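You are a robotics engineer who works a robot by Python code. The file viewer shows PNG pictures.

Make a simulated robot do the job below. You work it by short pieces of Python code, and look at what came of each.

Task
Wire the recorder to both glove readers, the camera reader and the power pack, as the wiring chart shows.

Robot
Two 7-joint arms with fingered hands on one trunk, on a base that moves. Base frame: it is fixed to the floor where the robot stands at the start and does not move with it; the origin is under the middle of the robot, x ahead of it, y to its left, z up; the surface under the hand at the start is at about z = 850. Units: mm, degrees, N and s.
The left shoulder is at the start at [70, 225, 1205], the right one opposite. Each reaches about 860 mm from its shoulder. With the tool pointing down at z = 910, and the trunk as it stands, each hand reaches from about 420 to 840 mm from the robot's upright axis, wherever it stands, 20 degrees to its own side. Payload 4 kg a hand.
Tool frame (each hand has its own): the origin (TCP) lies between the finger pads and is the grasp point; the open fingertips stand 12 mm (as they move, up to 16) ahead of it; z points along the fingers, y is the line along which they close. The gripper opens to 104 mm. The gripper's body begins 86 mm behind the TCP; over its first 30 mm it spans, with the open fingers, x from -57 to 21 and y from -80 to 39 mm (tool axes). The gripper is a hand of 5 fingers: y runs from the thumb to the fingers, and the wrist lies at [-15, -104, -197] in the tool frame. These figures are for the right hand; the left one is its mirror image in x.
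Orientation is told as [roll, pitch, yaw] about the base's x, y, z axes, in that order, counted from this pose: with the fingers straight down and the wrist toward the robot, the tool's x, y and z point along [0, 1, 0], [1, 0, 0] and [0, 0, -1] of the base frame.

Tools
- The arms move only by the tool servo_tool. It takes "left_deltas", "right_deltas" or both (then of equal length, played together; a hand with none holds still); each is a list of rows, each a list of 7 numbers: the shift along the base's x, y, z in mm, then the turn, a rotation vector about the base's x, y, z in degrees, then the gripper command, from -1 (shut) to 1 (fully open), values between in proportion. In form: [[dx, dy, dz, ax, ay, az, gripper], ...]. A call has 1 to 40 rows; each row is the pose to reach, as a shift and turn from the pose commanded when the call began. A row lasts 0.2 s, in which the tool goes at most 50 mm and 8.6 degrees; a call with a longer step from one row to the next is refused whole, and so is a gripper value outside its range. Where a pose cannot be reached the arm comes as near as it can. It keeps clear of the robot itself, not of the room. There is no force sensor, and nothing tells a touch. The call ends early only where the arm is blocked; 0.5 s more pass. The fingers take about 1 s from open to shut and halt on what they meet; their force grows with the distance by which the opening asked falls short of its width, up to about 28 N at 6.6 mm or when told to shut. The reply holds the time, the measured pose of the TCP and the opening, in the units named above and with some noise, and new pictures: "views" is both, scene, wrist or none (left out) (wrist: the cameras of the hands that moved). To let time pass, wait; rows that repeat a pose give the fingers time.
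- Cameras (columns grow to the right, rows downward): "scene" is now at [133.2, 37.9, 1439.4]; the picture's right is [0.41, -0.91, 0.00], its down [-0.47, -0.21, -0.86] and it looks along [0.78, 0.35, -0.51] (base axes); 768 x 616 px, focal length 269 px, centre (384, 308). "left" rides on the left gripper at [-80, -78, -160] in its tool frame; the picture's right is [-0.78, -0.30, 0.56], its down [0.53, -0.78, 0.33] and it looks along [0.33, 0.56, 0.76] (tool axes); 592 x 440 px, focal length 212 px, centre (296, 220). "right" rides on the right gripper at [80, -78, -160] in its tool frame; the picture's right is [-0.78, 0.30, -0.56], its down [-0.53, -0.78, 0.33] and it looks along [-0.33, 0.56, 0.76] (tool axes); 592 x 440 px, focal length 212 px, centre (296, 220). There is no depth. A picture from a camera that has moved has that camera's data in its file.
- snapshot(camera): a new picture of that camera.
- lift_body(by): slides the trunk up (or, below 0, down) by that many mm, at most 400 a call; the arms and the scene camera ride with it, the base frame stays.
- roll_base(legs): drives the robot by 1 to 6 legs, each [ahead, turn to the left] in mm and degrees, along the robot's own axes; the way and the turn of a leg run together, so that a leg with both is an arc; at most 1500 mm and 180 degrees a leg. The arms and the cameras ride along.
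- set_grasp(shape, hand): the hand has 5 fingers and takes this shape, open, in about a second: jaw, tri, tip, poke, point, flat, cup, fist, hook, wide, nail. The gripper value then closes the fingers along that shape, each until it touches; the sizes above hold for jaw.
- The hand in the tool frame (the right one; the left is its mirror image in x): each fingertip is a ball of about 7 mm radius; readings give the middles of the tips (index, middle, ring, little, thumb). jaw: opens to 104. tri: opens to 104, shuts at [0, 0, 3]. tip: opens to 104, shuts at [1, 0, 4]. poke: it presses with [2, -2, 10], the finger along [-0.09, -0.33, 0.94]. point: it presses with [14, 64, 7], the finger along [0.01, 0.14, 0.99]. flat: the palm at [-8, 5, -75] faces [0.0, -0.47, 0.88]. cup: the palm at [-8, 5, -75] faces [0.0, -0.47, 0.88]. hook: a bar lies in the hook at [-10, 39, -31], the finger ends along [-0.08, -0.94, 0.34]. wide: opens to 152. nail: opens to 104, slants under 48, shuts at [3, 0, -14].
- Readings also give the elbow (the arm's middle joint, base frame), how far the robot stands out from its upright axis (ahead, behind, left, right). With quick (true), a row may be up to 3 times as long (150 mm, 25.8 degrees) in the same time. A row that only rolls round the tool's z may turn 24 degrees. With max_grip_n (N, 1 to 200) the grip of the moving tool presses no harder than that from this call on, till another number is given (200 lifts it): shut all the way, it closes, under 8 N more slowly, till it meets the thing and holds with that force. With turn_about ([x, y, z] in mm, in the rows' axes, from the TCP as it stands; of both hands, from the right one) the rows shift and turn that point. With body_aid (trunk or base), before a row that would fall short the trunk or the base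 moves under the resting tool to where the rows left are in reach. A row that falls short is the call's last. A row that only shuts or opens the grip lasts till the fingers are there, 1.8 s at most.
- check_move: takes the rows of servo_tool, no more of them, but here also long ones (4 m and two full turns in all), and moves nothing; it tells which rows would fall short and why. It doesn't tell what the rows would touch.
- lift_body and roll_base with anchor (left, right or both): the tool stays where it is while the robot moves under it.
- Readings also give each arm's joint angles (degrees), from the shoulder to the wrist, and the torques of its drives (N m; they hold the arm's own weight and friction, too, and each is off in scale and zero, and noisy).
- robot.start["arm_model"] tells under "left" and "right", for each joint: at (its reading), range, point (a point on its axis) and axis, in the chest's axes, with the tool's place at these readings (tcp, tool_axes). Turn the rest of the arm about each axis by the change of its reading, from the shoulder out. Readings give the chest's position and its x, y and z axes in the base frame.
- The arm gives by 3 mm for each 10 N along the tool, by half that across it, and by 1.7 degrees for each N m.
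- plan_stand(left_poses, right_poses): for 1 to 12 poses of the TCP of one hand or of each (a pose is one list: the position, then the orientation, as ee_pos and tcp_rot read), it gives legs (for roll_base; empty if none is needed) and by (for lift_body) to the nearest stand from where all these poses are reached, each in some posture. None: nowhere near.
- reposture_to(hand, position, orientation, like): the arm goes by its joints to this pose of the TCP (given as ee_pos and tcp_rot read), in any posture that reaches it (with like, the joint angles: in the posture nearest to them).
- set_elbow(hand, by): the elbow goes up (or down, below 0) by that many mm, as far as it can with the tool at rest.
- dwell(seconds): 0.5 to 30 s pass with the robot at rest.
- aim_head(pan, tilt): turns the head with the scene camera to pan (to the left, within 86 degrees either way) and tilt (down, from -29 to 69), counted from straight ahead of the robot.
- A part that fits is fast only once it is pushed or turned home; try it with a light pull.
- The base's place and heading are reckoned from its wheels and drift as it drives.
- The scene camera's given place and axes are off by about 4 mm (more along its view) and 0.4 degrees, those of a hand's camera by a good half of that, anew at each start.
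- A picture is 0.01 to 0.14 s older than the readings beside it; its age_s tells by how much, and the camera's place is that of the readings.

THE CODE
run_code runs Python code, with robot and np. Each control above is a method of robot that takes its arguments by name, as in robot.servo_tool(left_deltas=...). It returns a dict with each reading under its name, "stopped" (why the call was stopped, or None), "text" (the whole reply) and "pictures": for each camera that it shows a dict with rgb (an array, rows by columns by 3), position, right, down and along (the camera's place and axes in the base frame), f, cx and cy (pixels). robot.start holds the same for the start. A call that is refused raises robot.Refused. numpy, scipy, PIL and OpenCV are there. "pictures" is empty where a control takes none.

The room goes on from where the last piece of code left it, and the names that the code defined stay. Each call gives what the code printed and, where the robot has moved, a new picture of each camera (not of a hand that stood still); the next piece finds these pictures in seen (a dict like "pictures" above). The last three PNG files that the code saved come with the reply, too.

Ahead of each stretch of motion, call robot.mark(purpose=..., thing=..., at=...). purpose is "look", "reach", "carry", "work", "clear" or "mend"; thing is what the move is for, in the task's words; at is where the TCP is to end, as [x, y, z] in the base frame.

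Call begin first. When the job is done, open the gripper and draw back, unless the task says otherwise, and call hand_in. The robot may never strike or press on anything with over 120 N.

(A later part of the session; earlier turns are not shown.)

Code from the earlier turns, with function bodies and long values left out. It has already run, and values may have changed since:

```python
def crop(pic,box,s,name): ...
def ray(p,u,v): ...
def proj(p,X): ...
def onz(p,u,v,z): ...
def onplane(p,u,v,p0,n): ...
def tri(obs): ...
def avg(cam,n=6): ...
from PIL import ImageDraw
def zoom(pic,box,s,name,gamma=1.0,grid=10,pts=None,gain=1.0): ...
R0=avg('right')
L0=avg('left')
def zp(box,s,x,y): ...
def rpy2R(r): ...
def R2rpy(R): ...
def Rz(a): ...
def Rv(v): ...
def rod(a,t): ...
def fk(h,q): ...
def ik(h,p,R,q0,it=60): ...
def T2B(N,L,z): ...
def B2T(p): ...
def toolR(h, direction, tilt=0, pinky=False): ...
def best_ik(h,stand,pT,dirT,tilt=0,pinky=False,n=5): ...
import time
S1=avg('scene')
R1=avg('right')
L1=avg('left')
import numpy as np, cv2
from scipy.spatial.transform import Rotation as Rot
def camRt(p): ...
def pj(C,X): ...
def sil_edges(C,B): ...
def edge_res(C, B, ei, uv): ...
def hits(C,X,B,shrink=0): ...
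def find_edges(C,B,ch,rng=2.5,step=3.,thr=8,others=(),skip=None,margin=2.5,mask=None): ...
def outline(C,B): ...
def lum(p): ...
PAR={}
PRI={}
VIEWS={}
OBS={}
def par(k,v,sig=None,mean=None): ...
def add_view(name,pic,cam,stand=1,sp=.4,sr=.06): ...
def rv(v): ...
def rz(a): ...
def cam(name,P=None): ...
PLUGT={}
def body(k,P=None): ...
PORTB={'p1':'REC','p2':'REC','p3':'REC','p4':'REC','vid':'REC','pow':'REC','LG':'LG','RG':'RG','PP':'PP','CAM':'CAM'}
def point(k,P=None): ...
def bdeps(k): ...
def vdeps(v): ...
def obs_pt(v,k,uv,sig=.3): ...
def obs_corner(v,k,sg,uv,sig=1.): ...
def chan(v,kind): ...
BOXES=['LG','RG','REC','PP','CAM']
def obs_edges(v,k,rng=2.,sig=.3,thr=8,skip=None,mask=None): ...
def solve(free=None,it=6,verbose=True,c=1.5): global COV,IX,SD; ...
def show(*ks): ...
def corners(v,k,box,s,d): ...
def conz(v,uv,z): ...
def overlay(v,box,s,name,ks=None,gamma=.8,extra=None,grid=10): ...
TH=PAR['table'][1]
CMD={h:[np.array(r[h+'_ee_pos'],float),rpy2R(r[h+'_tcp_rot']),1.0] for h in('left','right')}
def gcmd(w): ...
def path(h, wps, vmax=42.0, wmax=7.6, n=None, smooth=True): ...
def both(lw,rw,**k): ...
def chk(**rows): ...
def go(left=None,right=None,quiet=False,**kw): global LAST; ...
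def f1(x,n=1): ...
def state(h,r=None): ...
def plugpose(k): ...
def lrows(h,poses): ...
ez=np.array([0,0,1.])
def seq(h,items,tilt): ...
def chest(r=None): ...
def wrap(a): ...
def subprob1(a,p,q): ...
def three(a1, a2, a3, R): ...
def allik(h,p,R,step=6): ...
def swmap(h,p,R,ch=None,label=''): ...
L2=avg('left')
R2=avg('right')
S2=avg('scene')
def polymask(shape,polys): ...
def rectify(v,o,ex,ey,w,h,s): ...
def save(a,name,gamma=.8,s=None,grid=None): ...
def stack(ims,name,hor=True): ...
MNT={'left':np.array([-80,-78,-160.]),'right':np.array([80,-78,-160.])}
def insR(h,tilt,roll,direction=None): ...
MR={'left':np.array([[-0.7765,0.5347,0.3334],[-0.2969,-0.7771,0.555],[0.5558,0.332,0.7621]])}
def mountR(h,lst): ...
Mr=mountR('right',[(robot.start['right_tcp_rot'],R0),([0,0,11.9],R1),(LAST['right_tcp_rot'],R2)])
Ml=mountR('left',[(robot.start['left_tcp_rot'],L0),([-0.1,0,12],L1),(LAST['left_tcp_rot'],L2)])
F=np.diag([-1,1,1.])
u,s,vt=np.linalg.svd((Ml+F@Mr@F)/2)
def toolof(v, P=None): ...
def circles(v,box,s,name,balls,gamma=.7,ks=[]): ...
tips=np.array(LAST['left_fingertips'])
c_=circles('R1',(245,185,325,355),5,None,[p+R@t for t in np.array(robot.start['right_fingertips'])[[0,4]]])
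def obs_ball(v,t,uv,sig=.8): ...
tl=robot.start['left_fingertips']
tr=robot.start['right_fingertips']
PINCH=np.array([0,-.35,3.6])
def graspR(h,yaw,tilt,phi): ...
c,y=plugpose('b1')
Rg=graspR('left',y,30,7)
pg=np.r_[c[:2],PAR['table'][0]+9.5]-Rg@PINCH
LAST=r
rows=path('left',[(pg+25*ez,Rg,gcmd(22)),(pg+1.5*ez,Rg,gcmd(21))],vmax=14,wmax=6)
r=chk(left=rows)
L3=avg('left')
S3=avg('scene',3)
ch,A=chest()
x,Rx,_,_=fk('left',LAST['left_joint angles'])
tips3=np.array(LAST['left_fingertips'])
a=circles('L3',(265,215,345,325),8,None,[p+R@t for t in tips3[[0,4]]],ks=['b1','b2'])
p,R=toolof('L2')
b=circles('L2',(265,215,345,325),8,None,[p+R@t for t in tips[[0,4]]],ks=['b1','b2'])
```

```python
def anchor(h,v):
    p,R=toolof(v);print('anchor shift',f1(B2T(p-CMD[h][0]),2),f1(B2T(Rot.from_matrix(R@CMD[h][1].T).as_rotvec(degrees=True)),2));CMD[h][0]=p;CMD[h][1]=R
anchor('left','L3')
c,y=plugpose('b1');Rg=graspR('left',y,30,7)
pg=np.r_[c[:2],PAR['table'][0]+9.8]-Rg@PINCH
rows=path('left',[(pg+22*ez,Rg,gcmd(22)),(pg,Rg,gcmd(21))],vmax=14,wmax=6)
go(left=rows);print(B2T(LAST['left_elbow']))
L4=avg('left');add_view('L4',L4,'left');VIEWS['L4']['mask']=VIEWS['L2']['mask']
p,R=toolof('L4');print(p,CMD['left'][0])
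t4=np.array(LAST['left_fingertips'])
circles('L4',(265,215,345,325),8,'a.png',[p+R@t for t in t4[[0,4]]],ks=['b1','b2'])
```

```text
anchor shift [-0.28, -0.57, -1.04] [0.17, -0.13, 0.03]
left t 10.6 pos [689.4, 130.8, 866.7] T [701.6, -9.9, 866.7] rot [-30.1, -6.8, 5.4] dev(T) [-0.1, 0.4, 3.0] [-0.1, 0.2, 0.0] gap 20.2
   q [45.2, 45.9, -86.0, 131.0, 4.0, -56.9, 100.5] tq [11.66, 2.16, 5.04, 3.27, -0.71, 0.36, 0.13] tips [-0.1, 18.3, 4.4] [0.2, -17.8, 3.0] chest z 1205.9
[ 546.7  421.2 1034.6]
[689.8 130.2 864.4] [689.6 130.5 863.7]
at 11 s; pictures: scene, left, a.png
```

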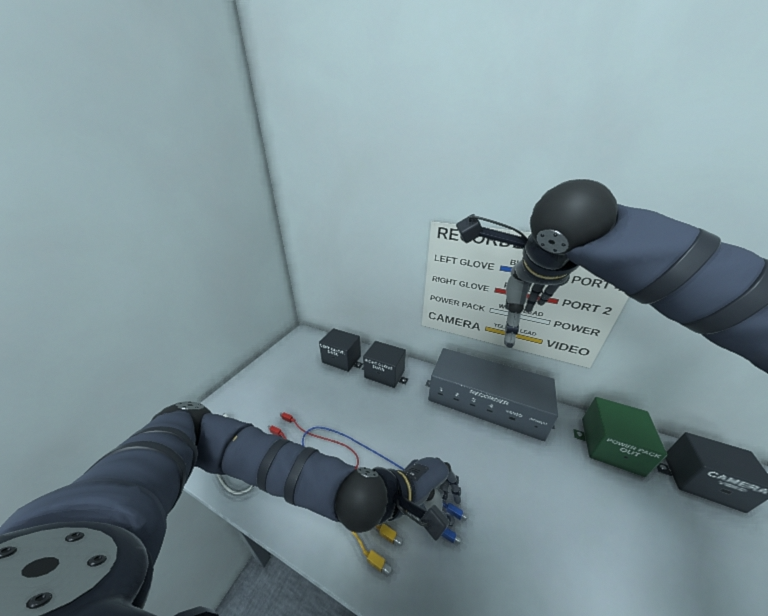

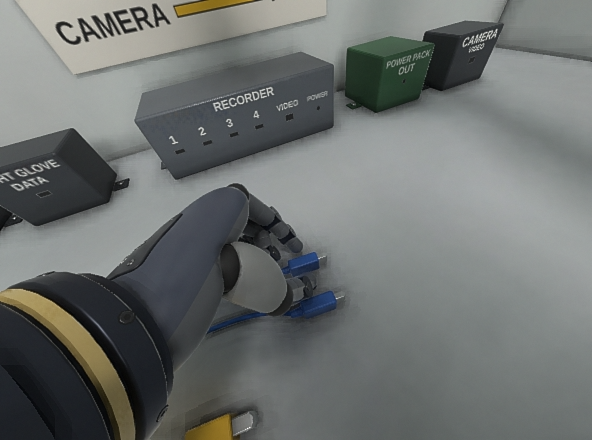

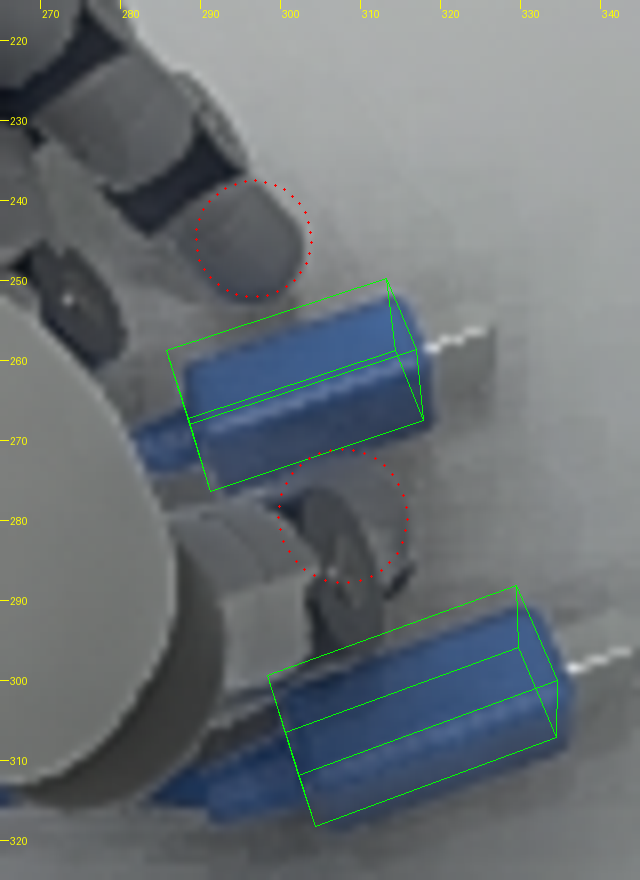

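```python
RD={'L0':(robot.start['left_ee_pos'],robot.start['left_tcp_rot']),'R0':(robot.start['right_ee_pos'],robot.start['right_tcp_rot']),
'L1':([633.6,545.5,1189.5],[-.1,0,12]),'R1':([868.8,149,1174.5],[0,0,11.9]),'L2':([688.5,126.4,905.6],[-14.7,-.1,5.5]),'L3':([688.4,126.6,905.7],[-14.8,.1,5.5]),'L4':(LAST['left_ee_pos'],LAST['left_tcp_rot'])}
for v in VIEWS:
    if v[0] in 'LR': PRI['v_'+v]=(np.zeros(6),np.array([.1]*3+[1.5]*3))
PAR['v_L4'][3:]=[-.4,1,2.3]
for it in range(3):
    for k in BOXES+['b1','b2']: obs_edges('L4',k,2.5 if it==0 else 1.5,thr=5 if k in PLUGT else 8)
    solve(it=3)
for v,(p,rr) in RD.items():
    V=VIEWS[v];h=V['cam'];R,t=V['Rt'];Rt=R@MR[h].T;pi=t-Rt@MNT[h]
    print(v,'reading-given',f1(p-pi),f1(Rot.from_matrix(rpy2R(rr)@Rt.T).as_rotvec(degrees=True),2),' fitted-given',f1(toolof(v)[0]-pi if V['stand']==1 else PAR['v_'+v][3:]),f1(PAR['v_'+v][:3],2),'+-',f1(SD['v_'+v][3:]))
show('table','m_','p_b','d_b','b_REC')
p,R=toolof('L4')
a=circles('L4',(265,215,345,325),8,None,[p+R@t for t in t4[[0,4]]],ks=['b1','b2'])
a.save('a.png');overlay('L4',(0,10,520,240),2.8,'b.png',grid=50)
```

```text
n 2662 median 0.13 >3: 12 step 0.022
n 2659 median 0.13 >3: 10 step 0.004
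n 2659 median 0.13 >3: 10 step 0.0
L0 reading-given [-0.2, 0.7, 2.8] [-0.02, 0.04, -0.10]  fitted-given [-0.1, 0.3, 1.0] [0.01, -0.06, -0.04] +- [1.0, 1.1, 1.0]
R0 reading-given [0.4, -0.9, 0.3] [0.06, 0.01, 0.01]  fitted-given [0.0, -0.7, -0.4] [0.06, 0.01, 0.02] +- [1.0, 1.0, 1.0]
L1 reading-given [0.5, 0.1, 0.5] [-0.02, 0.06, -0.03]  fitted-given [0.1, 0.2, 0.4] [-0.00, -0.01, 0.02] +- [1.0, 1.0, 0.9]
R1 reading-given [-0.2, -0.4, 0.3] [-0.02, 0.07, -0.05]  fitted-given [-1.3, 0.1, -0.0] [-0.04, 0.04, -0.01] +- [0.9, 0.8, 0.8]
L2 reading-given [-2.4, -0.4, -0.6] [0.08, -0.02, 0.03]  fitted-given [-0.1, -0.4, -0.5] [-0.00, 0.03, 0.02] +- [0.7, 0.7, 0.7]
L3 reading-given [-2.4, -0.5, -0.5] [-0.00, 0.23, -0.03]  fitted-given [-0.2, -0.5, -0.9] [0.00, 0.00, 0.04] +- [0.7, 0.7, 0.7]
L4 reading-given [-0.4, 0.6, 2.3] [-0.14, 0.20, -0.03]  fitted-given [0.7, 1.2, 0.8] [-0.04, -0.02, -0.03] +- [0.7, 0.7, 0.8]
table 849.25 11.58 +- 1.45 0.19
m_scene -0.35 -0.02 -0.12 1.18 2.99 5.49 +- 0.09 0.10 0.07 1.12 1.35 1.19
m_left 0.18 0.11 -0.16 -0.03 -0.97 -0.57 +- 0.08 0.07 0.09 0.43 0.54 0.99
m_right 0.01 -0.04 0.06 -0.41 -0.00 -0.94 +- 0.10 0.09 0.10 0.53 0.64 1.02
b_REC 929.13 -33.07 279.56 94.29 119.65 0.02 +- 1.06 3.00 0.83 0.50 0.51 0.17
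d_blue 26.67 10.16 16.50 1.00 +- 0.28 0.30 0.57 0.40
p_b1 689.79 128.27 -84.65 +- 0.76 0.70 0.72
p_b2 650.96 124.47 -84.04 +- 0.74 0.70 0.52
at 11 s; pictures: a.png, b.png
```

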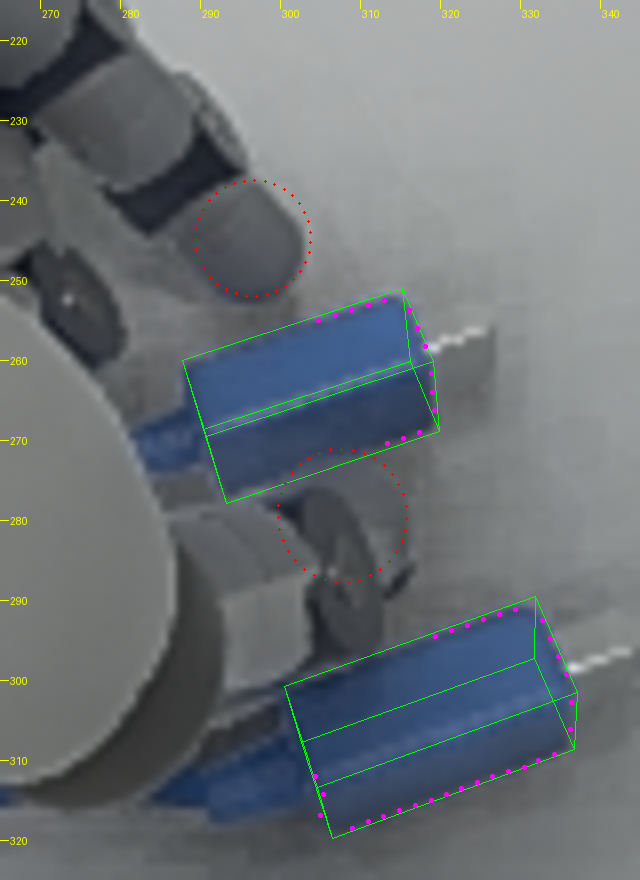

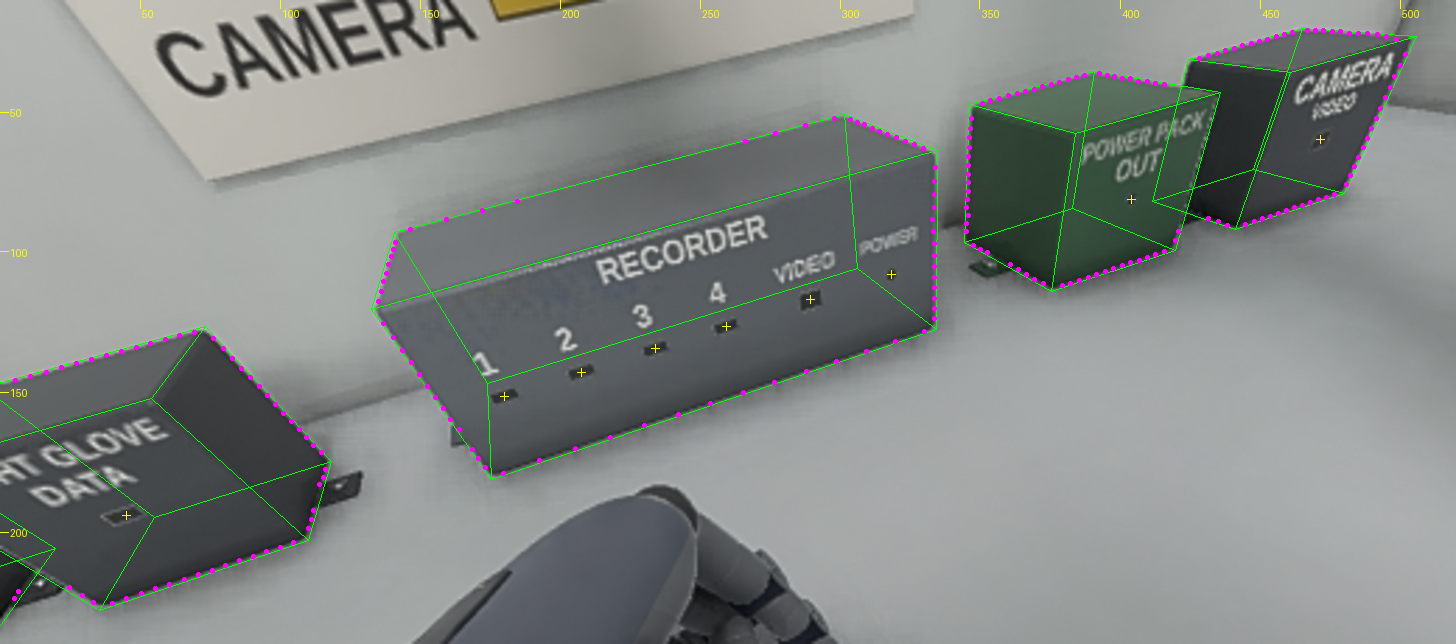

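```python
anchor('left','L4')
c,y=plugpose('b1');Rg=graspR('left',y,30,7)
pg=np.r_[c[:2],PAR['table'][0]+9.8]-Rg@PINCH
print(f1(B2T(pg-CMD['left'][0])))
row=path('left',[(pg,Rg,gcmd(18))])[-1]
r2_=row.copy();r2_[6]=-1
go(left=[row,r2_]);
L5=avg('left');add_view('L5',L5,'left',sp=1.5,sr=.1);VIEWS['L5']['mask']=VIEWS['L2']['mask'];RD['L5']=(LAST['left_ee_pos'],LAST['left_tcp_rot'])
PAR['v_L5'][:]=PAR['v_L4']
for it in range(2):
    for k in BOXES+['b2']: obs_edges('L5',k,2.,thr=5 if k in PLUGT else 8)
    solve(free=['v_L5'],it=3)
p,R=toolof('L5');print(p,CMD['left'][0]);show('v_L5')
t5=np.array(LAST['left_fingertips'])
circles('L5',(265,215,345,325),8,'a.png',[p+R@t for t in t5[[0,4]]],ks=['b1','b2'])
```

```text
anchor shift [1.02, 0.75, 1.56] [-0.02, -0.02, 0.02]
[-1.1, -1.1, -3.0]
left t 11.9 pos [688.6, 129.1, 862.8] T [700.5, -11.4, 862.8] rot [-29.8, -6.8, 5.5] dev(T) [-1.2, -0.7, 0.6] [0.2, 0.2, 0.2] gap 12.5
   q [44.7, 45.5, -86.0, 130.7, 3.4, -57.0, 100.7] tq [11.65, 2.92, 4.89, 3.19, -0.53, 0.27, 0.02] tips [-0.9, 9.9, 3.8] [-1.2, -11.5, 0.8] chest z 1205.9
n 256 median 0.14 >3: 1 step 0.007
n 254 median 0.14 >3: 2 step 0.001
[689.7 129.4 862.1] [689.6 130.1 862.2]
v_L5 0.02 0.01 0.02 0.49 0.87 0.33 +- 0.02 0.06 0.02 0.12 0.13 0.39
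at 12 s; pictures: scene, left, a.png
```

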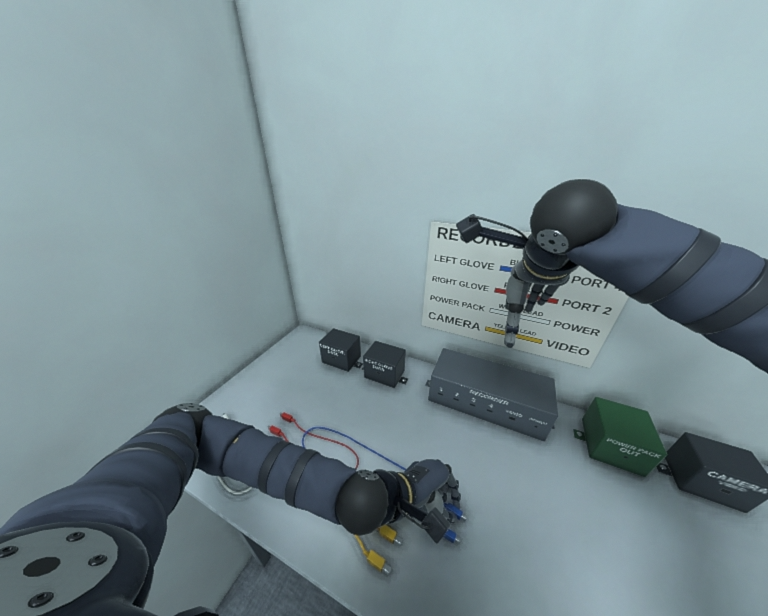

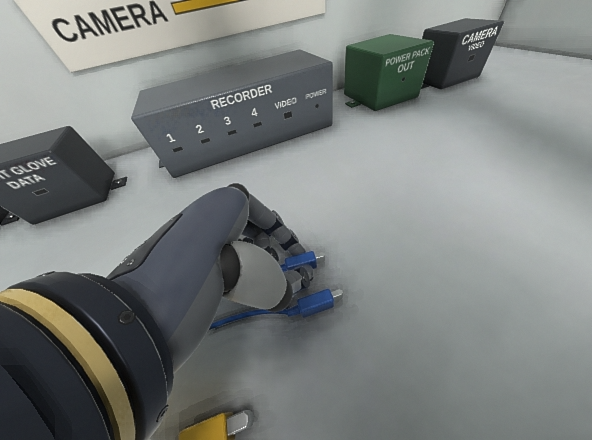

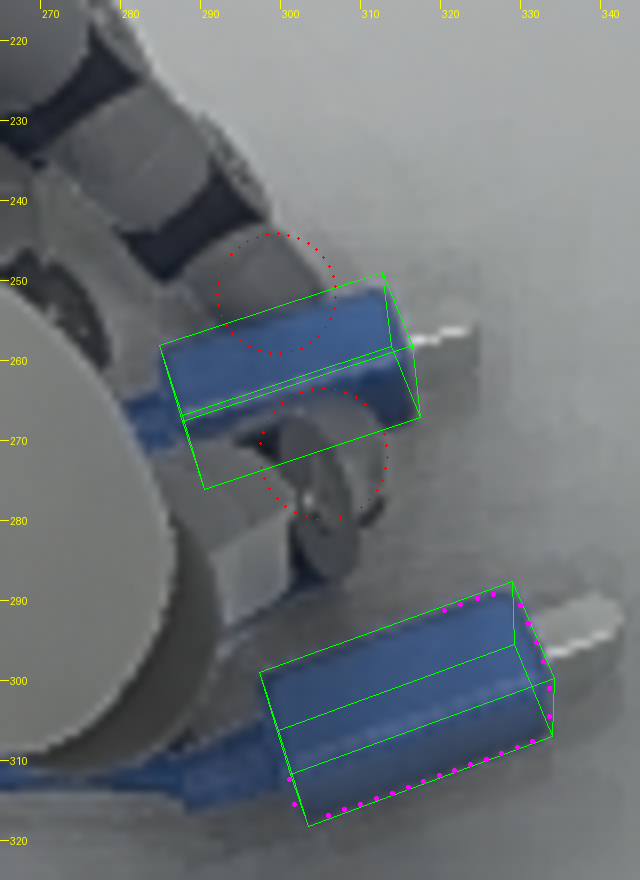

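```python
print('wall corner',B2T(conz('S1',(299,322),850)))
anchor('left','L5')
def hold_from(h,v,k):
    p,R=toolof(v);c,Rp,_,_=body(k);return R.T@(c-p),R.T@Rp
HOLD={'left':hold_from('left','L5','b1')}
TIPL={'blue':22.5,'red':22.5,'yellow':25.5}
def ins_pose(h,port,gap,kind='blue',dL=0,dz=0,roll=0):
    # tool pose that puts the held plug's tip 'gap' mm before the port
    c,Rp=HOLD[h];Rb=body(PORTB[port])[1]
    Rw=Rb@Rv([(-90 if h=='left' else 90)*(kind!='white')+roll,0,0]);R=Rw@Rp.T
    cw=point(port)+Rb@[-gap-TIPL[kind],dL,dz]
    return cw-R@c,R
pi,Ri=ins_pose('left','LG',50,dz=10)
print(np.round(Rz(-TH)@Ri,2),B2T(pi),B2T(pi+Ri@[15,-104,-197]),B2T(pi+Ri@MNT['left']))
def slerp(A,B,t): return Rv(Rot.from_matrix(B@A.T).as_rotvec(degrees=True)*t)@A
p0,Ra,_=CMD['left']
wps=[(p0+35*ez,Ra,None),(T2B(740,110,950),slerp(Ra,Ri,.3),None),(T2B(815,340,945),slerp(Ra,Ri,.9),None),(pi,Ri,None)]
rows=path('left',wps,vmax=36,wmax=7)
print(len(rows));r=chk(left=rows)
```

```text
wall corner [1078.  666.  850.]
anchor shift [-0.02, -0.71, -0.11] [-0.01, 0.01, 0.08]
[[-0.9 -0.   0.5]
 [-0.5  0.1 -0.9]
 [-0.1 -1.  -0.1]] [855.6 406.  900.9] [ 744.   555.  1024.1] [ 844.7  573.7 1000.1]
22
every row is in reach
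left fingertips at the last pose, as now bent (base frame): [[758.0, 569.0, 891.0], [714.0, 602.0, 909.0], [697.0, 597.0, 913.0], [685.0, 594.0, 913.0], [757.0, 568.0, 912.0]]
at 12 s; pictures: scene
```

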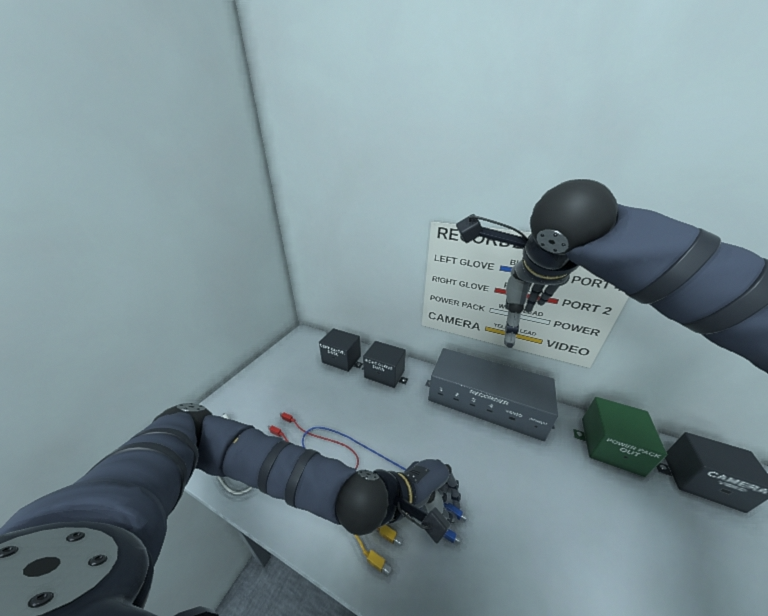

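```python
robot.mark(purpose='carry',thing='blue lead to the left glove reader',at=pi.tolist())
go(left=rows);print(B2T(LAST['left_elbow']))
def look(name,c,mask=None,n=6,like=None):
    p=avg(c,n);add_view(name,p,c,STAND,sp=1.5 if c!='scene' else .6,sr=.1)
    if c!='scene': RD[name]=(LAST[c+'_ee_pos'],LAST[c+'_tcp_rot']);VIEWS[name]['tips']=np.array(LAST[c+'_fingertips']);VIEWS[name]['mask']=HMASK[c]
    if mask is not None: VIEWS[name]['mask']=mask
    if like: PAR['v_'+name][:]=PAR['v_'+like]
    return p
STAND=1
HM=polymask((440,592),[[(0,268),(100,262),(170,210),(225,178),(255,182),(285,210),(305,238),(330,245),(332,272),(320,284),(317,300),(290,315),(270,322),(225,308),(178,375),(165,440),(0,440)]])
HMASK={'left':HM,'right':HM[:,::-1]}
look('L6','left');look('S6','scene')
overlay('L6',(230,170,370,300),8,'a.png',ks=BOXES);overlay('S6',(280,320,400,420),10,'b.png',ks=BOXES)
```

```text
left t 16.7 pos [755.2, 571.0, 899.7] T [854.2, 408.3, 899.7] rot [-31.0, 83.2, 100.8] dev(T) [-1.4, 2.2, -1.2] [-0.2, -0.2, 0.1] gap 10.5
   q [49.4, 73.9, -70.2, 69.9, 138.8, -55.2, 86.5] tq [13.23, 7.88, 6.81, 0.32, 0.25, 0.13, 0.11] tips [-3.6, 9.8, 3.2] [-1.7, -9.9, 2.5] chest z 1205.6
[ 459.8  510.3 1140.1]
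at 17 s; pictures: scene, left, a.png, b.png
```

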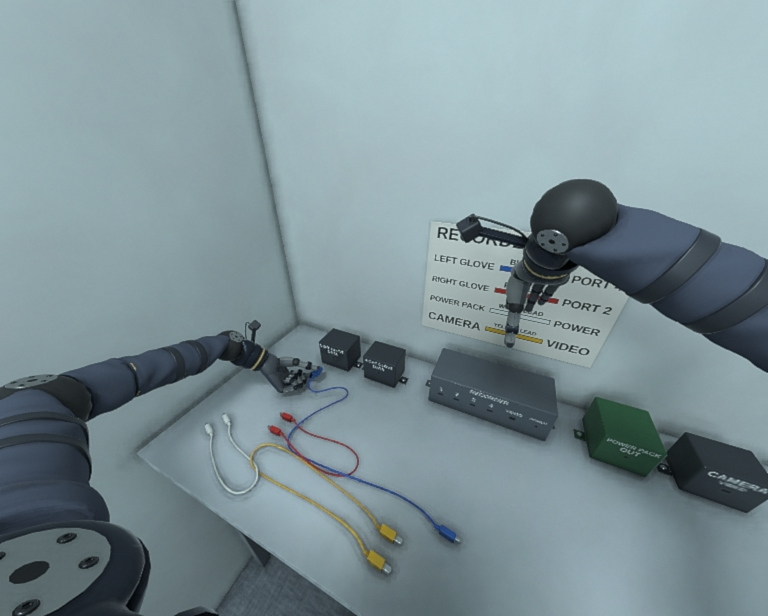

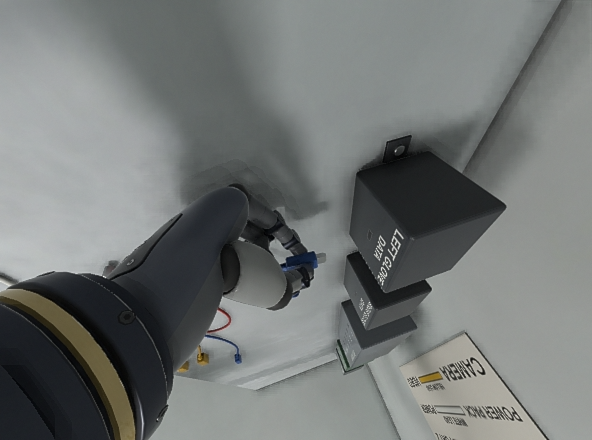

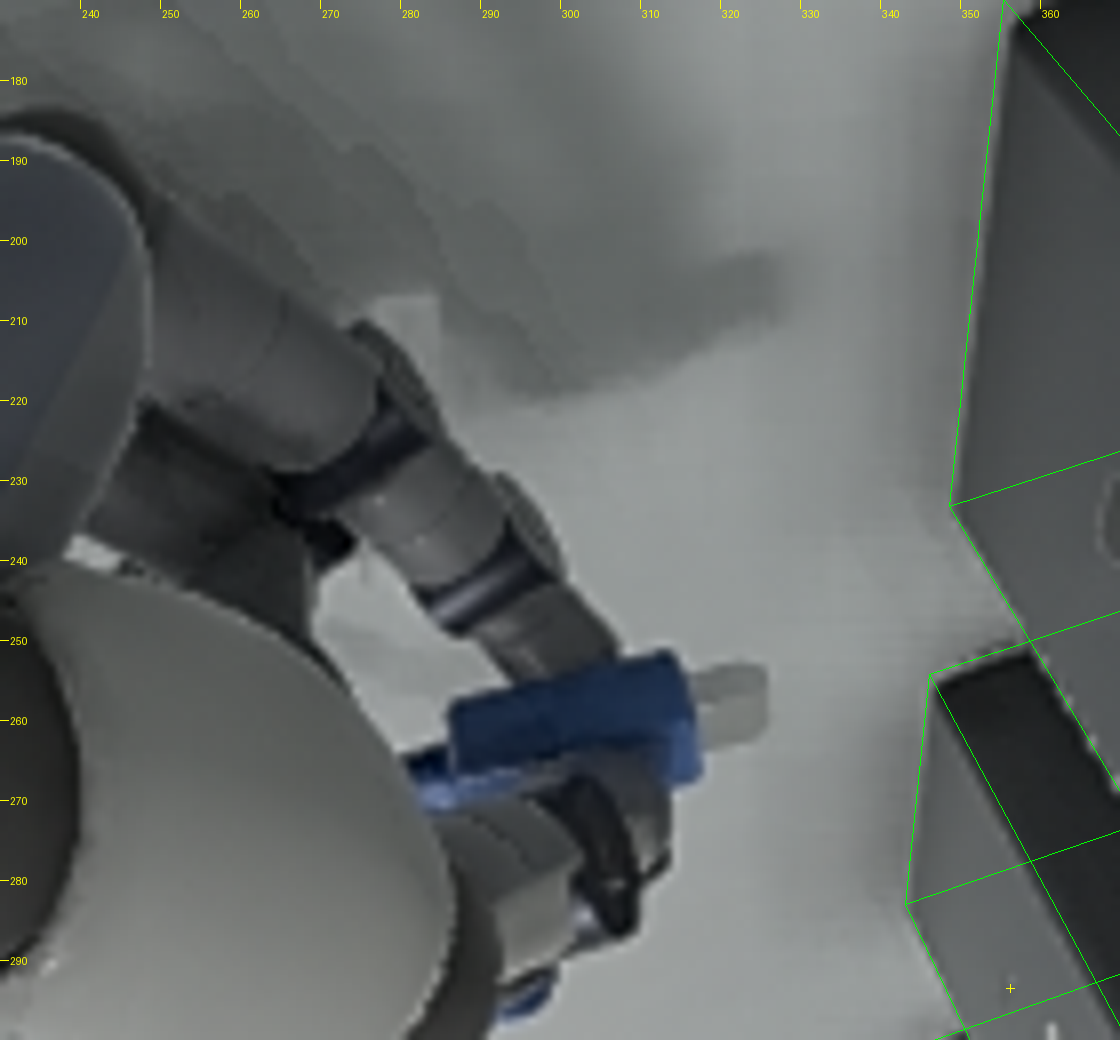

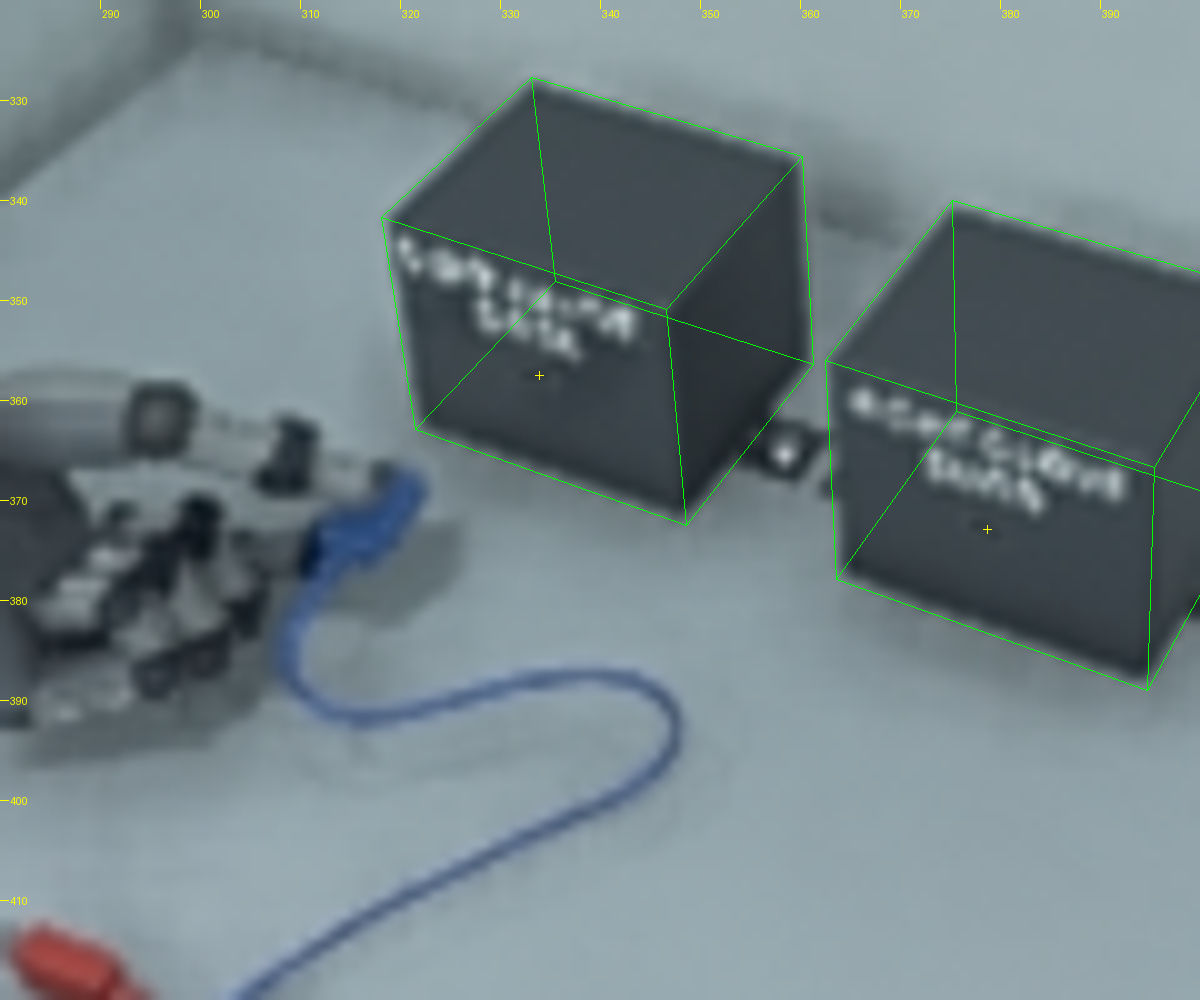

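```python
src3=r'''
from scipy.spatial import ConvexHull
from scipy.ndimage import gaussian_filter
def hull_faces(V):
    H=ConvexHull(V);F={}
    for eq,s in zip(H.equations,H.simplices): F.setdefault(tuple(np.round(eq[:3],3)+0.),set()).update(s)
    out=[]
    for n,ids in sorted(F.items()):
        ids=np.array(sorted(ids));P=V[ids];n=np.array(n);c=P.mean(0);e1=P[0]-c;e2=np.cross(n,e1)
        out.append((n,P[np.argsort(np.arctan2((P-c)@e2/np.linalg.norm(e2),(P-c)@e1/np.linalg.norm(e1)))]))
    return out
def oct_(x,w,h,b): return [[x,s*(w/2-b*i),t*(h/2-b*(1-i))] for s in(-1,1) for t in(-1,1) for i in(0,1)]
def rect_(x,w,h): return [[x,s*w/2,t*h/2] for s in(-1,1) for t in(-1,1)]
def ring_(x,r,n=12): return [[x,r*np.cos(a),r*np.sin(a)] for a in np.arange(n)*2*np.pi/n]
def plug_parts(kind,D):
    l,w,h,tl,tw,th=D[:6]
    if kind=='white':
        return [hull_faces(np.array(ring_(-l/2-10,3)+ring_(-l/2,3))),hull_faces(np.array(oct_(-l/2,w,h,.7)+oct_(l/2,w,h,.7))),hull_faces(np.array(ring_(l/2,tw/2)+ring_(l/2+tl-1,tw/2)+ring_(l/2+tl,tw/2-1)))]
    return [hull_faces(np.array(ring_(-l/2-9,3,8)+ring_(-l/2,3,8))),hull_faces(np.array(oct_(-l/2,w,h,.7)+oct_(l/2,w,h,.7))),
            hull_faces(np.array(rect_(l/2,tw,th)+rect_(l/2+tl-1.5,tw,th)+rect_(l/2+tl,tw-2,th-2)))]
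SS=10
def render(C,c,R,parts,box,D):
    W,H=box[2]-box[0],box[3]-box[1];lab=np.zeros((H*SS,W*SS),np.uint8);o=R.T@(C[1]-c)
    order=[2,0,1] if abs(o[0])<D[0]/2 else ([0,1,2] if o[0]>0 else [2,1,0]);base=np.cumsum([1]+[len(p) for p in parts])
    for j in order:
        for i,(n,P) in enumerate(parts[j]):
            if n@(o-P[0])>0:
                p=(pj(C,P@R.T+c)[0]-box[:2])*SS-.5
                cv2.fillConvexPoly(lab,np.round(p*16).astype(np.int32),int(base[j]+i),cv2.LINE_8,4)
    idx=(np.arange(H*SS)//SS)[:,None]*W+(np.arange(W*SS)//SS)[None]
    n=base[-1];cov=np.bincount((lab.astype(np.int64)*(W*H)+idx).ravel(),minlength=n*W*H).reshape(n,H,W)/SS**2
    return cov,base
PSF={'left':(.55,.35,1.0),'right':(.55,.35,1.0),'scene':(.7,.2,1.1)}
def ycc(a): return np.stack([a@np.array([.299,.587,.114]),a@np.array([-.169,-.331,.5]),a@np.array([.5,-.419,-.081])])
class PF:
    def __init__(s,v,kind,c,R,D,occ=None,lumbad=None,pad=5):
        s.v=v;s.kind=kind;C=cam(v);s.C=C;parts=plug_parts(kind,D)
        p=pj(C,np.vstack([P for q in parts for n,P in q])@R.T+c)[0];H,W=VIEWS[v]['pic']['f32'].shape[:2]
        s.box=np.r_[np.maximum(np.floor(p.min(0))-pad,0),np.minimum(np.ceil(p.max(0))+pad,[W,H])].astype(int);b=s.box
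        s.I=ycc(VIEWS[v]['pic']['f32'][b[1]:b[3],b[0]:b[2]]);s.psf=PSF[VIEWS[v]['cam']]
        s.occ=np.zeros(s.I[0].shape,bool) if occ is None else occ[b[1]:b[3],b[0]:b[2]]
        s.lb=np.zeros(s.I[0].shape,bool) if lumbad is None else lumbad[b[1]:b[3],b[0]:b[2]]
        s.setup(c,R,D)
    def setup(s,c,R,D):
        cov,base=render(s.C,c,R,plug_parts(s.kind,D),s.box,D);s.use=[i for i in range(1,len(cov)) if cov[i].sum()>.3];s.base=base
        main=cov[base[1]:].sum(0);rel=cov[1:base[1]].sum(0)
        near=cv2.dilate((main>.3).astype(np.uint8),cv2.getStructuringElement(cv2.MORPH_ELLIPSE,(7,7)))>0
        s.m=near&~s.occ;s.ml=s.m&~(s.lb&(gaussian_filter(1-cov[0],.8)<.9));s.w=None
    def model(s,c,R,D):
        cov,base=render(s.C,c,R,plug_parts(s.kind,D),s.box,D);A=cov[s.use];bg=1-A.sum(0);H,W=bg.shape
        y,x=np.mgrid[:H,:W];x=(x-W/2)/W;y=(y-H/2)/H;halo=gaussian_filter(1-bg,2.5)
        Bl=np.concatenate([A,[bg,bg*x,bg*y,bg*halo,bg*x*y]]);s1,k,s2=s.psf
        g=gaussian_filter(Bl,(0,s1,s1));Bl=g+k*(g-gaussian_filter(g,(0,1.2,1.2)))
        Bc=gaussian_filter(np.concatenate([A,[bg]]),(0,s2,s2));out=[];res=[]
        for ch in range(3):
            B,m=(Bl,s.ml) if ch==0 else (Bc,s.m);M=B[:,m].T;t=s.I[ch][m];w=np.ones(len(t)) if s.w is None else s.w[ch]
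            n=M.shape[1];mu=np.zeros(n)
            for j in range(3):
                ids=[a for a,i in enumerate(s.use) if base[j]<=i<base[j+1]];wt=cov[base[j]:base[j+1]].sum(0)[m]**2
                if ids: mu[ids]=(t*wt).sum()/(wt.sum()+1e-6)
            lam=np.full(n,.03 if ch==0 else .12);lam[len(s.use):]=1e-3
            co=np.linalg.solve((M.T*w)@M+np.diag(lam),(M.T*w)@t+lam*mu);im=np.tensordot(co,B,1);out.append(im);res.append((im[m]-t))
        s.out=np.array(out);return res
    def res(s,c,R,D,reweight=False):
        r=s.model(c,R,D);sg=[5.,2.,2.]
        if reweight:
            s.w=[1/(1+(r[i]/sg[i]/1.5)**2) for i in range(3)];r=s.model(c,R,D)
        w=s.w or [1,1,1]
        return np.concatenate([r[i]*np.sqrt(w[i])/sg[i] for i in range(3)])/2.5
    def picture(s,z=8):
        def rgb(a): return np.stack([a[0]+1.402*a[2],a[0]-.344*a[1]-.714*a[2],a[0]+1.772*a[1]],-1)
        o=rgb(s.out);o[~s.m]=0;d=128+3*(rgb(s.I)-rgb(s.out));d[~s.ml]=0
        a=np.concatenate([rgb(s.I),o,d],1);return save(cv2.resize(a.astype(np.float32),None,fx=z,fy=z,interpolation=cv2.INTER_NEAREST),None,.8)
def gn(f,x,steps,prior=None,it=8,pre=None):
    x=np.array(x,float);steps=np.array(steps,float)
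    for k in range(it):
        if pre: pre(x,k)
        r=f(x,True);J=[]
        for i in range(len(x)):
            d=np.zeros(len(x));d[i]=steps[i];J.append((f(x+d,False)-f(x-d,False))/2/steps[i])
        J=np.array(J);H=J@J.T;g=J@r
        if prior is not None:
            r0=prior(x);Jp=np.array([(prior(x+np.eye(len(x))[i]*1e-3)-r0)/1e-3 for i in range(len(x))]);H=H+Jp@Jp.T;g=g+Jp@r0
        dx=-np.linalg.solve(H+1e-6*np.eye(len(x)),g);dx/=max(1,np.abs(dx/steps).max()/5);x+=dx*(1.3 if k<it-2 else 1)
    f(x,True);return x,np.sqrt(np.diag(np.linalg.inv(H+1e-6*np.eye(len(x))))),dx
'''
open('pf.py','w').write(src3);exec(src3)
def obs_port(v,k,sig=.2,show_=False):
    # centre of the dark slot: match a blurred rectangle on the box's face
    C=cam(v);X=point(k);Rb=body(PORTB[k])[1];w,h={'vid':(12.5,8.3),'CAM':(12.5,8.3),'pow':(5.2,5.2),'PP':(5.2,5.2)}.get(k,(12.5,5))
    Y=lum(VIEWS[v]['pic']);q=lambda w,h:pj(C,X+np.array([[0,-w,-h],[0,w,-h],[0,w,h],[0,-w,h]])/2@Rb.T)[0]
    P=q(w,h);b=np.r_[np.floor(P.min(0))-4,np.ceil(P.max(0))+4].astype(int)
    if b[0]<0 or b[1]<0 or b[2]>Y.shape[1] or b[3]>Y.shape[0]: return None
    I=Y[b[1]:b[3],b[0]:b[2]];H,W=I.shape;yy,xx=np.mgrid[:H,:W]
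    def cv_(P,d):
        m=np.zeros((H*SS,W*SS),np.uint8);cv2.fillConvexPoly(m,np.round(((P+d-b[:2])*SS-.5)*16).astype(np.int32),1,cv2.LINE_8,4);return m.reshape(H,SS,W,SS).mean((1,3))
    m=gaussian_filter(cv_(q(w+4,h+4),0),1.2)>.08;m&=I<np.median(I[m])+35;Pf=q(w+2.4,h+2.4)
    def f(d,_):
        B=[gaussian_filter(cv_(P,d),.65),gaussian_filter(cv_(Pf,d),.65),np.ones_like(I),xx,yy];M=np.array([x[m] for x in B]).T
        co=np.linalg.solve(M.T@M+np.diag([.01,.01,0,0,0]),M.T@I[m]);f.co=co;return (M@co-I[m])/4
    g=[(np.sum(f(np.array([a,c]),0)**2),a,c) for a in np.arange(-2,2.1,.5) for c in np.arange(-2,2.1,.5)]
    d,sd,_=gn(f,min(g)[1:],[.2,.2],it=4);uv=pj(C,X)[0]+d
    if show_: print(v,k,f1(d,2),f1(sd,2),f1(f.co[:2]))
    if f.co[0]<-8 and sd.max()<.4: obs_pt(v,k,uv,max(sig,sd.max()*1.5));return uv
for it in range(3):
    for k in BOXES[:3]: obs_edges('L6',k,2.5 if it==0 else 1.5)
    for k in BOXES: obs_edges('S6',k,1.5,mask=polymask((616,768),[[(0,330),(260,320),(326,366),(326,400),(0,450)]]))
    solve(it=2)
for v,ks in{'L2':['p1','p2','p3','p4','vid','pow','RG','PP'],'L3':['p1','p2','p3','p4','vid','pow','RG','PP'],'L4':['p1','p2','p3','p4','vid','pow','RG','PP','CAM'],'L5':['p1','p2','p3','p4','vid','pow','RG','PP','CAM'],'L6':['LG'],'S6':['p1','p2','p3','p4','vid','pow','PP','CAM']}.items():
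    for k in ks: obs_port(v,k,show_=k in('RG','LG','p4'))
solve(it=3);show('table','m_','v_L','b_','o_')
overlay('L6',(330,120,520,380),5,'a.png',ks=BOXES[:3])
```

```text
n 3248 median 0.12 >3: 14 step 0.309
n 3250 median 0.12 >3: 13 step 0.015
n 3250 median 0.12 >3: 13 step 0.003
L2 p4 [0.01, 0.09] [0.05, 0.04] [-72.0, 24.5]
L2 RG [-0.51, 0.41] [0.07, 0.05] [-69.3, 49.4]
L3 p4 [-0.02, 0.08] [0.05, 0.04] [-70.3, 22.9]
L3 RG [-0.53, 0.41] [0.06, 0.05] [-84.1, 62.4]
L4 p4 [-0.12, -0.02] [0.05, 0.03] [-68.1, 22.5]
L4 RG [-0.72, 0.08] [0.05, 0.03] [-65.3, 47.4]
L5 p4 [-0.06, -0.00] [0.05, 0.04] [-65.6, 20.6]
L5 RG [-0.72, 0.12] [0.05, 0.03] [-64.4, 46.2]
L6 LG [-0.41, -0.79] [0.06, 0.13] [-40.9, 28.7]
S6 p4 [-0.01, 0.08] [0.12, 0.07] [-53.9, 8.3]
n 3324 median 0.12 >3: 13 step 0.016
table 849.31 11.50 +- 0.98 0.17
m_scene -0.37 0.03 -0.08 1.05 2.92 5.52 +- 0.08 0.09 0.06 1.02 1.26 1.13
m_left 0.17 0.15 -0.12 -0.17 -1.13 -0.81 +- 0.06 0.06 0.07 0.39 0.44 0.85
m_right -0.03 -0.03 0.09 -0.37 -0.04 -0.85 +- 0.10 0.08 0.09 0.53 0.63 0.99
v_L0 0.01 -0.06 -0.05 0.22 0.27 1.00 +- 0.06 0.07 0.07 0.89 1.06 0.92
v_L1 0.00 -0.02 0.00 0.44 0.10 0.26 +- 0.08 0.08 0.07 0.95 0.98 0.80
b_LG 928.75 403.32 99.02 84.51 79.33 0.03 +- 1.35 2.85 0.41 0.41 0.41 0.21
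b_RG 928.68 253.06 99.17 84.60 79.30 -0.00 +- 1.05 2.79 0.34 0.39 0.36 0.19
b_REC 928.55 -32.10 279.60 94.51 119.88 0.02 +- 0.81 2.78 0.63 0.41 0.41 0.16
b_PP 928.49 -306.60 99.05 84.79 109.01 -0.13 +- 1.17 2.97 0.40 0.41 0.49 0.21
b_CAM 928.44 -456.91 98.89 84.61 79.15 0.02 +- 1.50 3.11 0.43 0.41 0.40 0.21
o_p1 110.13 41.42 +- 0.28 0.36
o_p2 70.10 41.43 +- 0.22 0.36
o_p3 29.97 41.42 +- 0.18 0.36
o_p4 -10.12 41.42 +- 0.17 0.36
o_vid -60.14 41.44 +- 0.20 0.36
o_pow -110.32 41.52 +- 0.28 0.37
o_LG -1.39 41.08 +- 0.51 0.49
o_RG 0.61 41.34 +- 0.26 0.36
o_PP -0.96 41.57 +- 0.30 0.37
o_CAM -0.55 41.54 +- 0.34 0.40
v_L2 0.00 0.03 0.01 -0.10 -0.50 -0.48 +- 0.04 0.06 0.05 0.60 0.66 0.65
v_L3 0.01 -0.00 0.03 -0.27 -0.61 -0.98 +- 0.04 0.06 0.05 0.60 0.66 0.65
v_L4 -0.04 -0.02 -0.02 0.49 1.05 0.68 +- 0.05 0.06 0.05 0.59 0.61 0.69
v_L5 0.02 0.01 0.03 0.32 0.61 0.22 +- 0.05 0.06 0.05 0.60 0.61 0.70
v_L6 -0.03 -0.04 0.04 -0.08 0.42 0.20 +- 0.07 0.09 0.08 0.85 1.19 0.80
at 17 s; pictures: a.png
```

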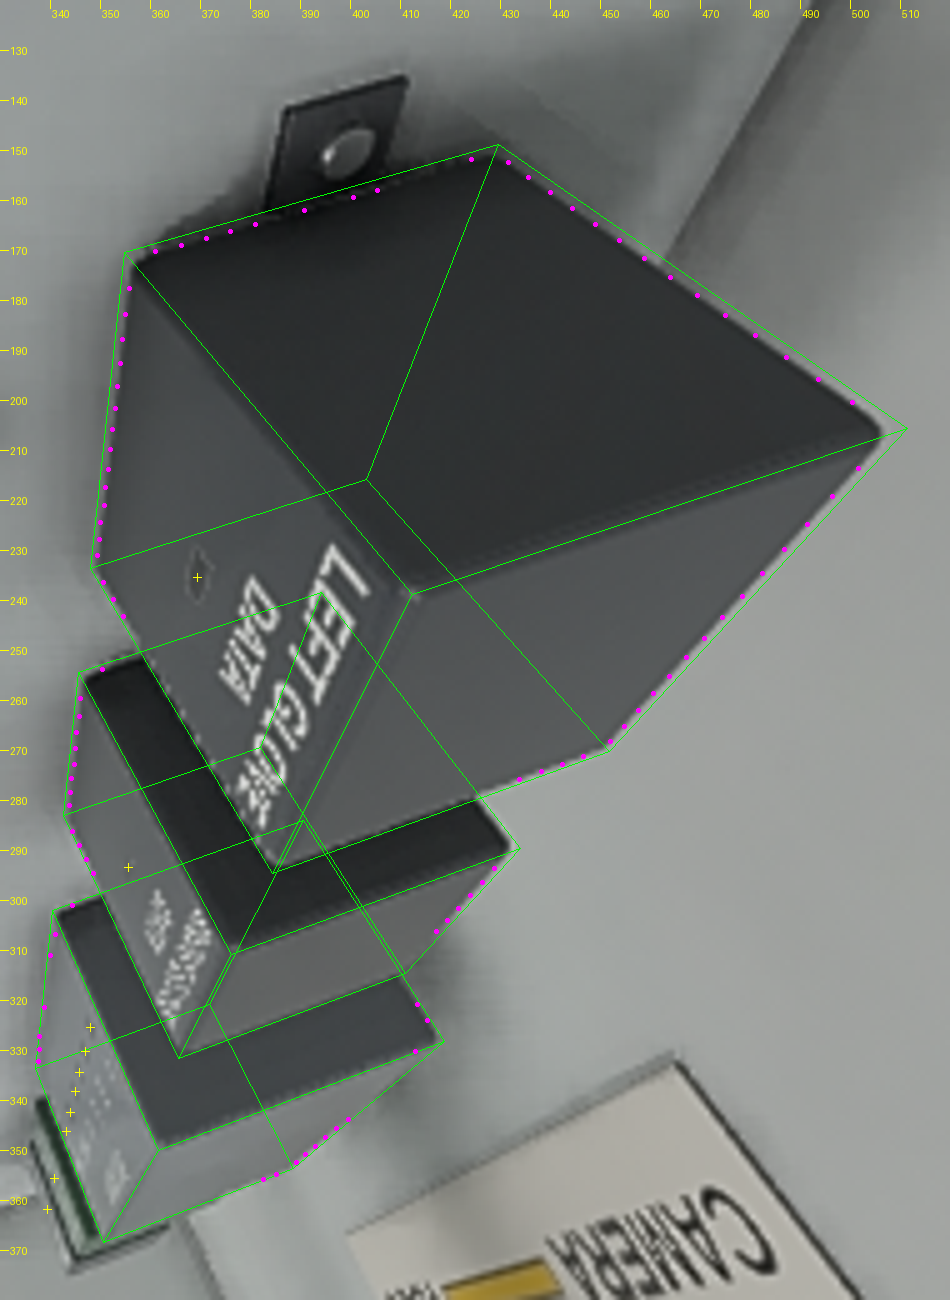

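```python
par('prot',[.3],[1.])
def point(k,P=None):
    P=P or PAR
    if k in PORTB:
        c,R,h,r=body(PORTB[k],P);y,z=P['o_'+k];return c+R@[-h[0]-P['prot'][0],y,z-h[2]]
    return P['x_'+k]
for key,o in list(OBS.items()):
    if key[1]=='pt': OBS[key]=(o[0]+['prot'],o[1],o[2])
def obs_pt(v,k,uv,sig=.3):
    uv=np.array(uv,float)
    OBS[(v,'pt',k)]=(vdeps(v)+bdeps(PORTB[k])+['o_'+k,'prot'],lambda P:(pj(cam(v,P),point(k,P))[0]-uv)/sig,uv)
for k,d in {'LG':(100,85,80),'RG':(100,85,80),'CAM':(100,85,80),'PP':(100,85,110),'REC':(280,95,120)}.items():
    PRI['b_'+k]=(np.r_[PAR['b_'+k][:2],d,0],np.array([30,30,.15,.15,.15,.03]))
    if k!='REC': OBS[('tie','N',k)]=(['b_'+k,'b_REC'],lambda P,k=k:np.array([(P['b_'+k][0]-P['b_REC'][0])/.15]),None)
for k,y in {'p1':110,'p2':70,'p3':30,'p4':-10,'vid':-60,'pow':-110,'LG':0,'RG':0,'PP':0,'CAM':0}.items():
    PRI['o_'+k]=(np.array([y,41.5]),np.array([.25,5]))
    if k!='p4': OBS[('tie','z',k)]=(['o_'+k,'o_p4'],lambda P,k=k:np.array([(P['o_'+k][1]-P['o_p4'][1])/.2]),None)
PRI['bevel']=(np.array([3.]),np.array([2.]))
solve(it=4);show('table','m_','b_','o_','prot','bevel','eb_')
# plug shape from the lying plug b2
def disc(shape,c,r):
    m=np.zeros(shape,np.uint8);cv2.circle(m,(int(round((c[0]-.5)*16)),int(round((c[1]-.5)*16))),int(r*16),1,-1,cv2.LINE_8,4);return m>0
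DIM={'blue':np.array([27,10,16,9,4.5,12.])}
c,Rp,_,_=body('b2');z0=PAR['table'][0]
occ={'L2':None,'L3':None,'L4':polymask((440,592),[[(270,270),(318,270),(318,294),(296,304),(280,312),(260,316)]]),'L5':polymask((440,592),[[(270,260),(314,260),(314,284),(296,296),(280,308),(260,316)]]),'R1':None,'S1':None}
pfs=[PF(v,'blue',c,Rp,DIM['blue'],o) for v,o in occ.items()]
def unp(x): D=x[3:9];return np.array([x[0],x[1],z0+D[2]/2]),rz(x[2]),D
t=time.time()
x,sd,dx=gn(lambda x,rw:np.concatenate([p.res(*unp(x),rw) for p in pfs]),np.r_[PAR['p_b2'],DIM['blue']],[.25,.25,1,.4,.4,.4,.4,.4,.4],it=7)
print(time.time()-t,f1(x,2),f1(sd,2),f1(dx,2),f1(PAR['p_b2'],2))
stack([p.picture(7) for p in pfs[1:]],'a.png',False)
```

```text
n 3337 median 0.12 >3: 14 step 0.005
table 849.38 11.50 +- 0.84 0.07
bevel 5.00 +- 0.19
m_scene -0.40 0.05 -0.10 0.77 2.80 6.06 +- 0.08 0.08 0.06 0.93 1.21 0.85
m_left 0.18 0.17 -0.11 -0.21 -1.11 -0.77 +- 0.06 0.05 0.07 0.39 0.43 0.83
m_right -0.05 -0.03 0.08 -0.46 -0.10 -0.76 +- 0.09 0.08 0.08 0.52 0.62 0.97
eb_left -0.08 -0.17 0.10 -0.45 +- 0.04 0.11 0.08 0.13
eb_right -0.12 -0.32 0.27 -0.72 +- 0.04 0.11 0.11 0.20
eb_scene -0.11 -0.17 0.09 -0.73 +- 0.03 0.10 0.08 0.16
b_LG 928.07 402.97 99.94 84.95 80.02 0.00 +- 0.67 1.19 0.13 0.11 0.12 0.03
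b_RG 928.05 252.87 99.93 85.01 80.02 -0.00 +- 0.67 1.16 0.11 0.10 0.12 0.03
b_REC 928.06 -32.05 280.09 95.06 120.10 0.00 +- 0.66 1.14 0.13 0.09 0.13 0.03
b_PP 928.06 -306.73 99.90 85.08 109.95 -0.00 +- 0.67 1.21 0.12 0.11 0.13 0.03
b_CAM 928.05 -456.81 99.93 84.96 79.96 0.00 +- 0.67 1.29 0.13 0.11 0.13 0.03
o_p1 109.94 41.86 +- 0.14 0.18
o_p2 69.99 41.87 +- 0.13 0.17
o_p3 29.96 41.87 +- 0.13 0.18
o_p4 -10.03 41.89 +- 0.13 0.14
o_vid -59.96 41.90 +- 0.13 0.18
o_pow -110.02 41.96 +- 0.15 0.18
o_LG -0.12 41.90 +- 0.22 0.20
o_RG 0.05 41.86 +- 0.16 0.17
o_PP -0.16 41.97 +- 0.17 0.18
o_CAM 0.01 41.89 +- 0.18 0.19
prot 0.23 +- 0.15
9.169090509414673 [650.85, 124.20, -84.30, 26.47, 9.89, 15.67, 8.70, 4.71, 11.21] [0.04, 0.04, 0.12, 0.09, 0.08, 0.15, 0.18, 0.11, 0.37] [0.00, -0.00, 0.00, -0.01, 0.00, -0.01, -0.03, 0.01, 0.00] [650.71, 124.44, -84.24]
at 17 s; pictures: a.png
```

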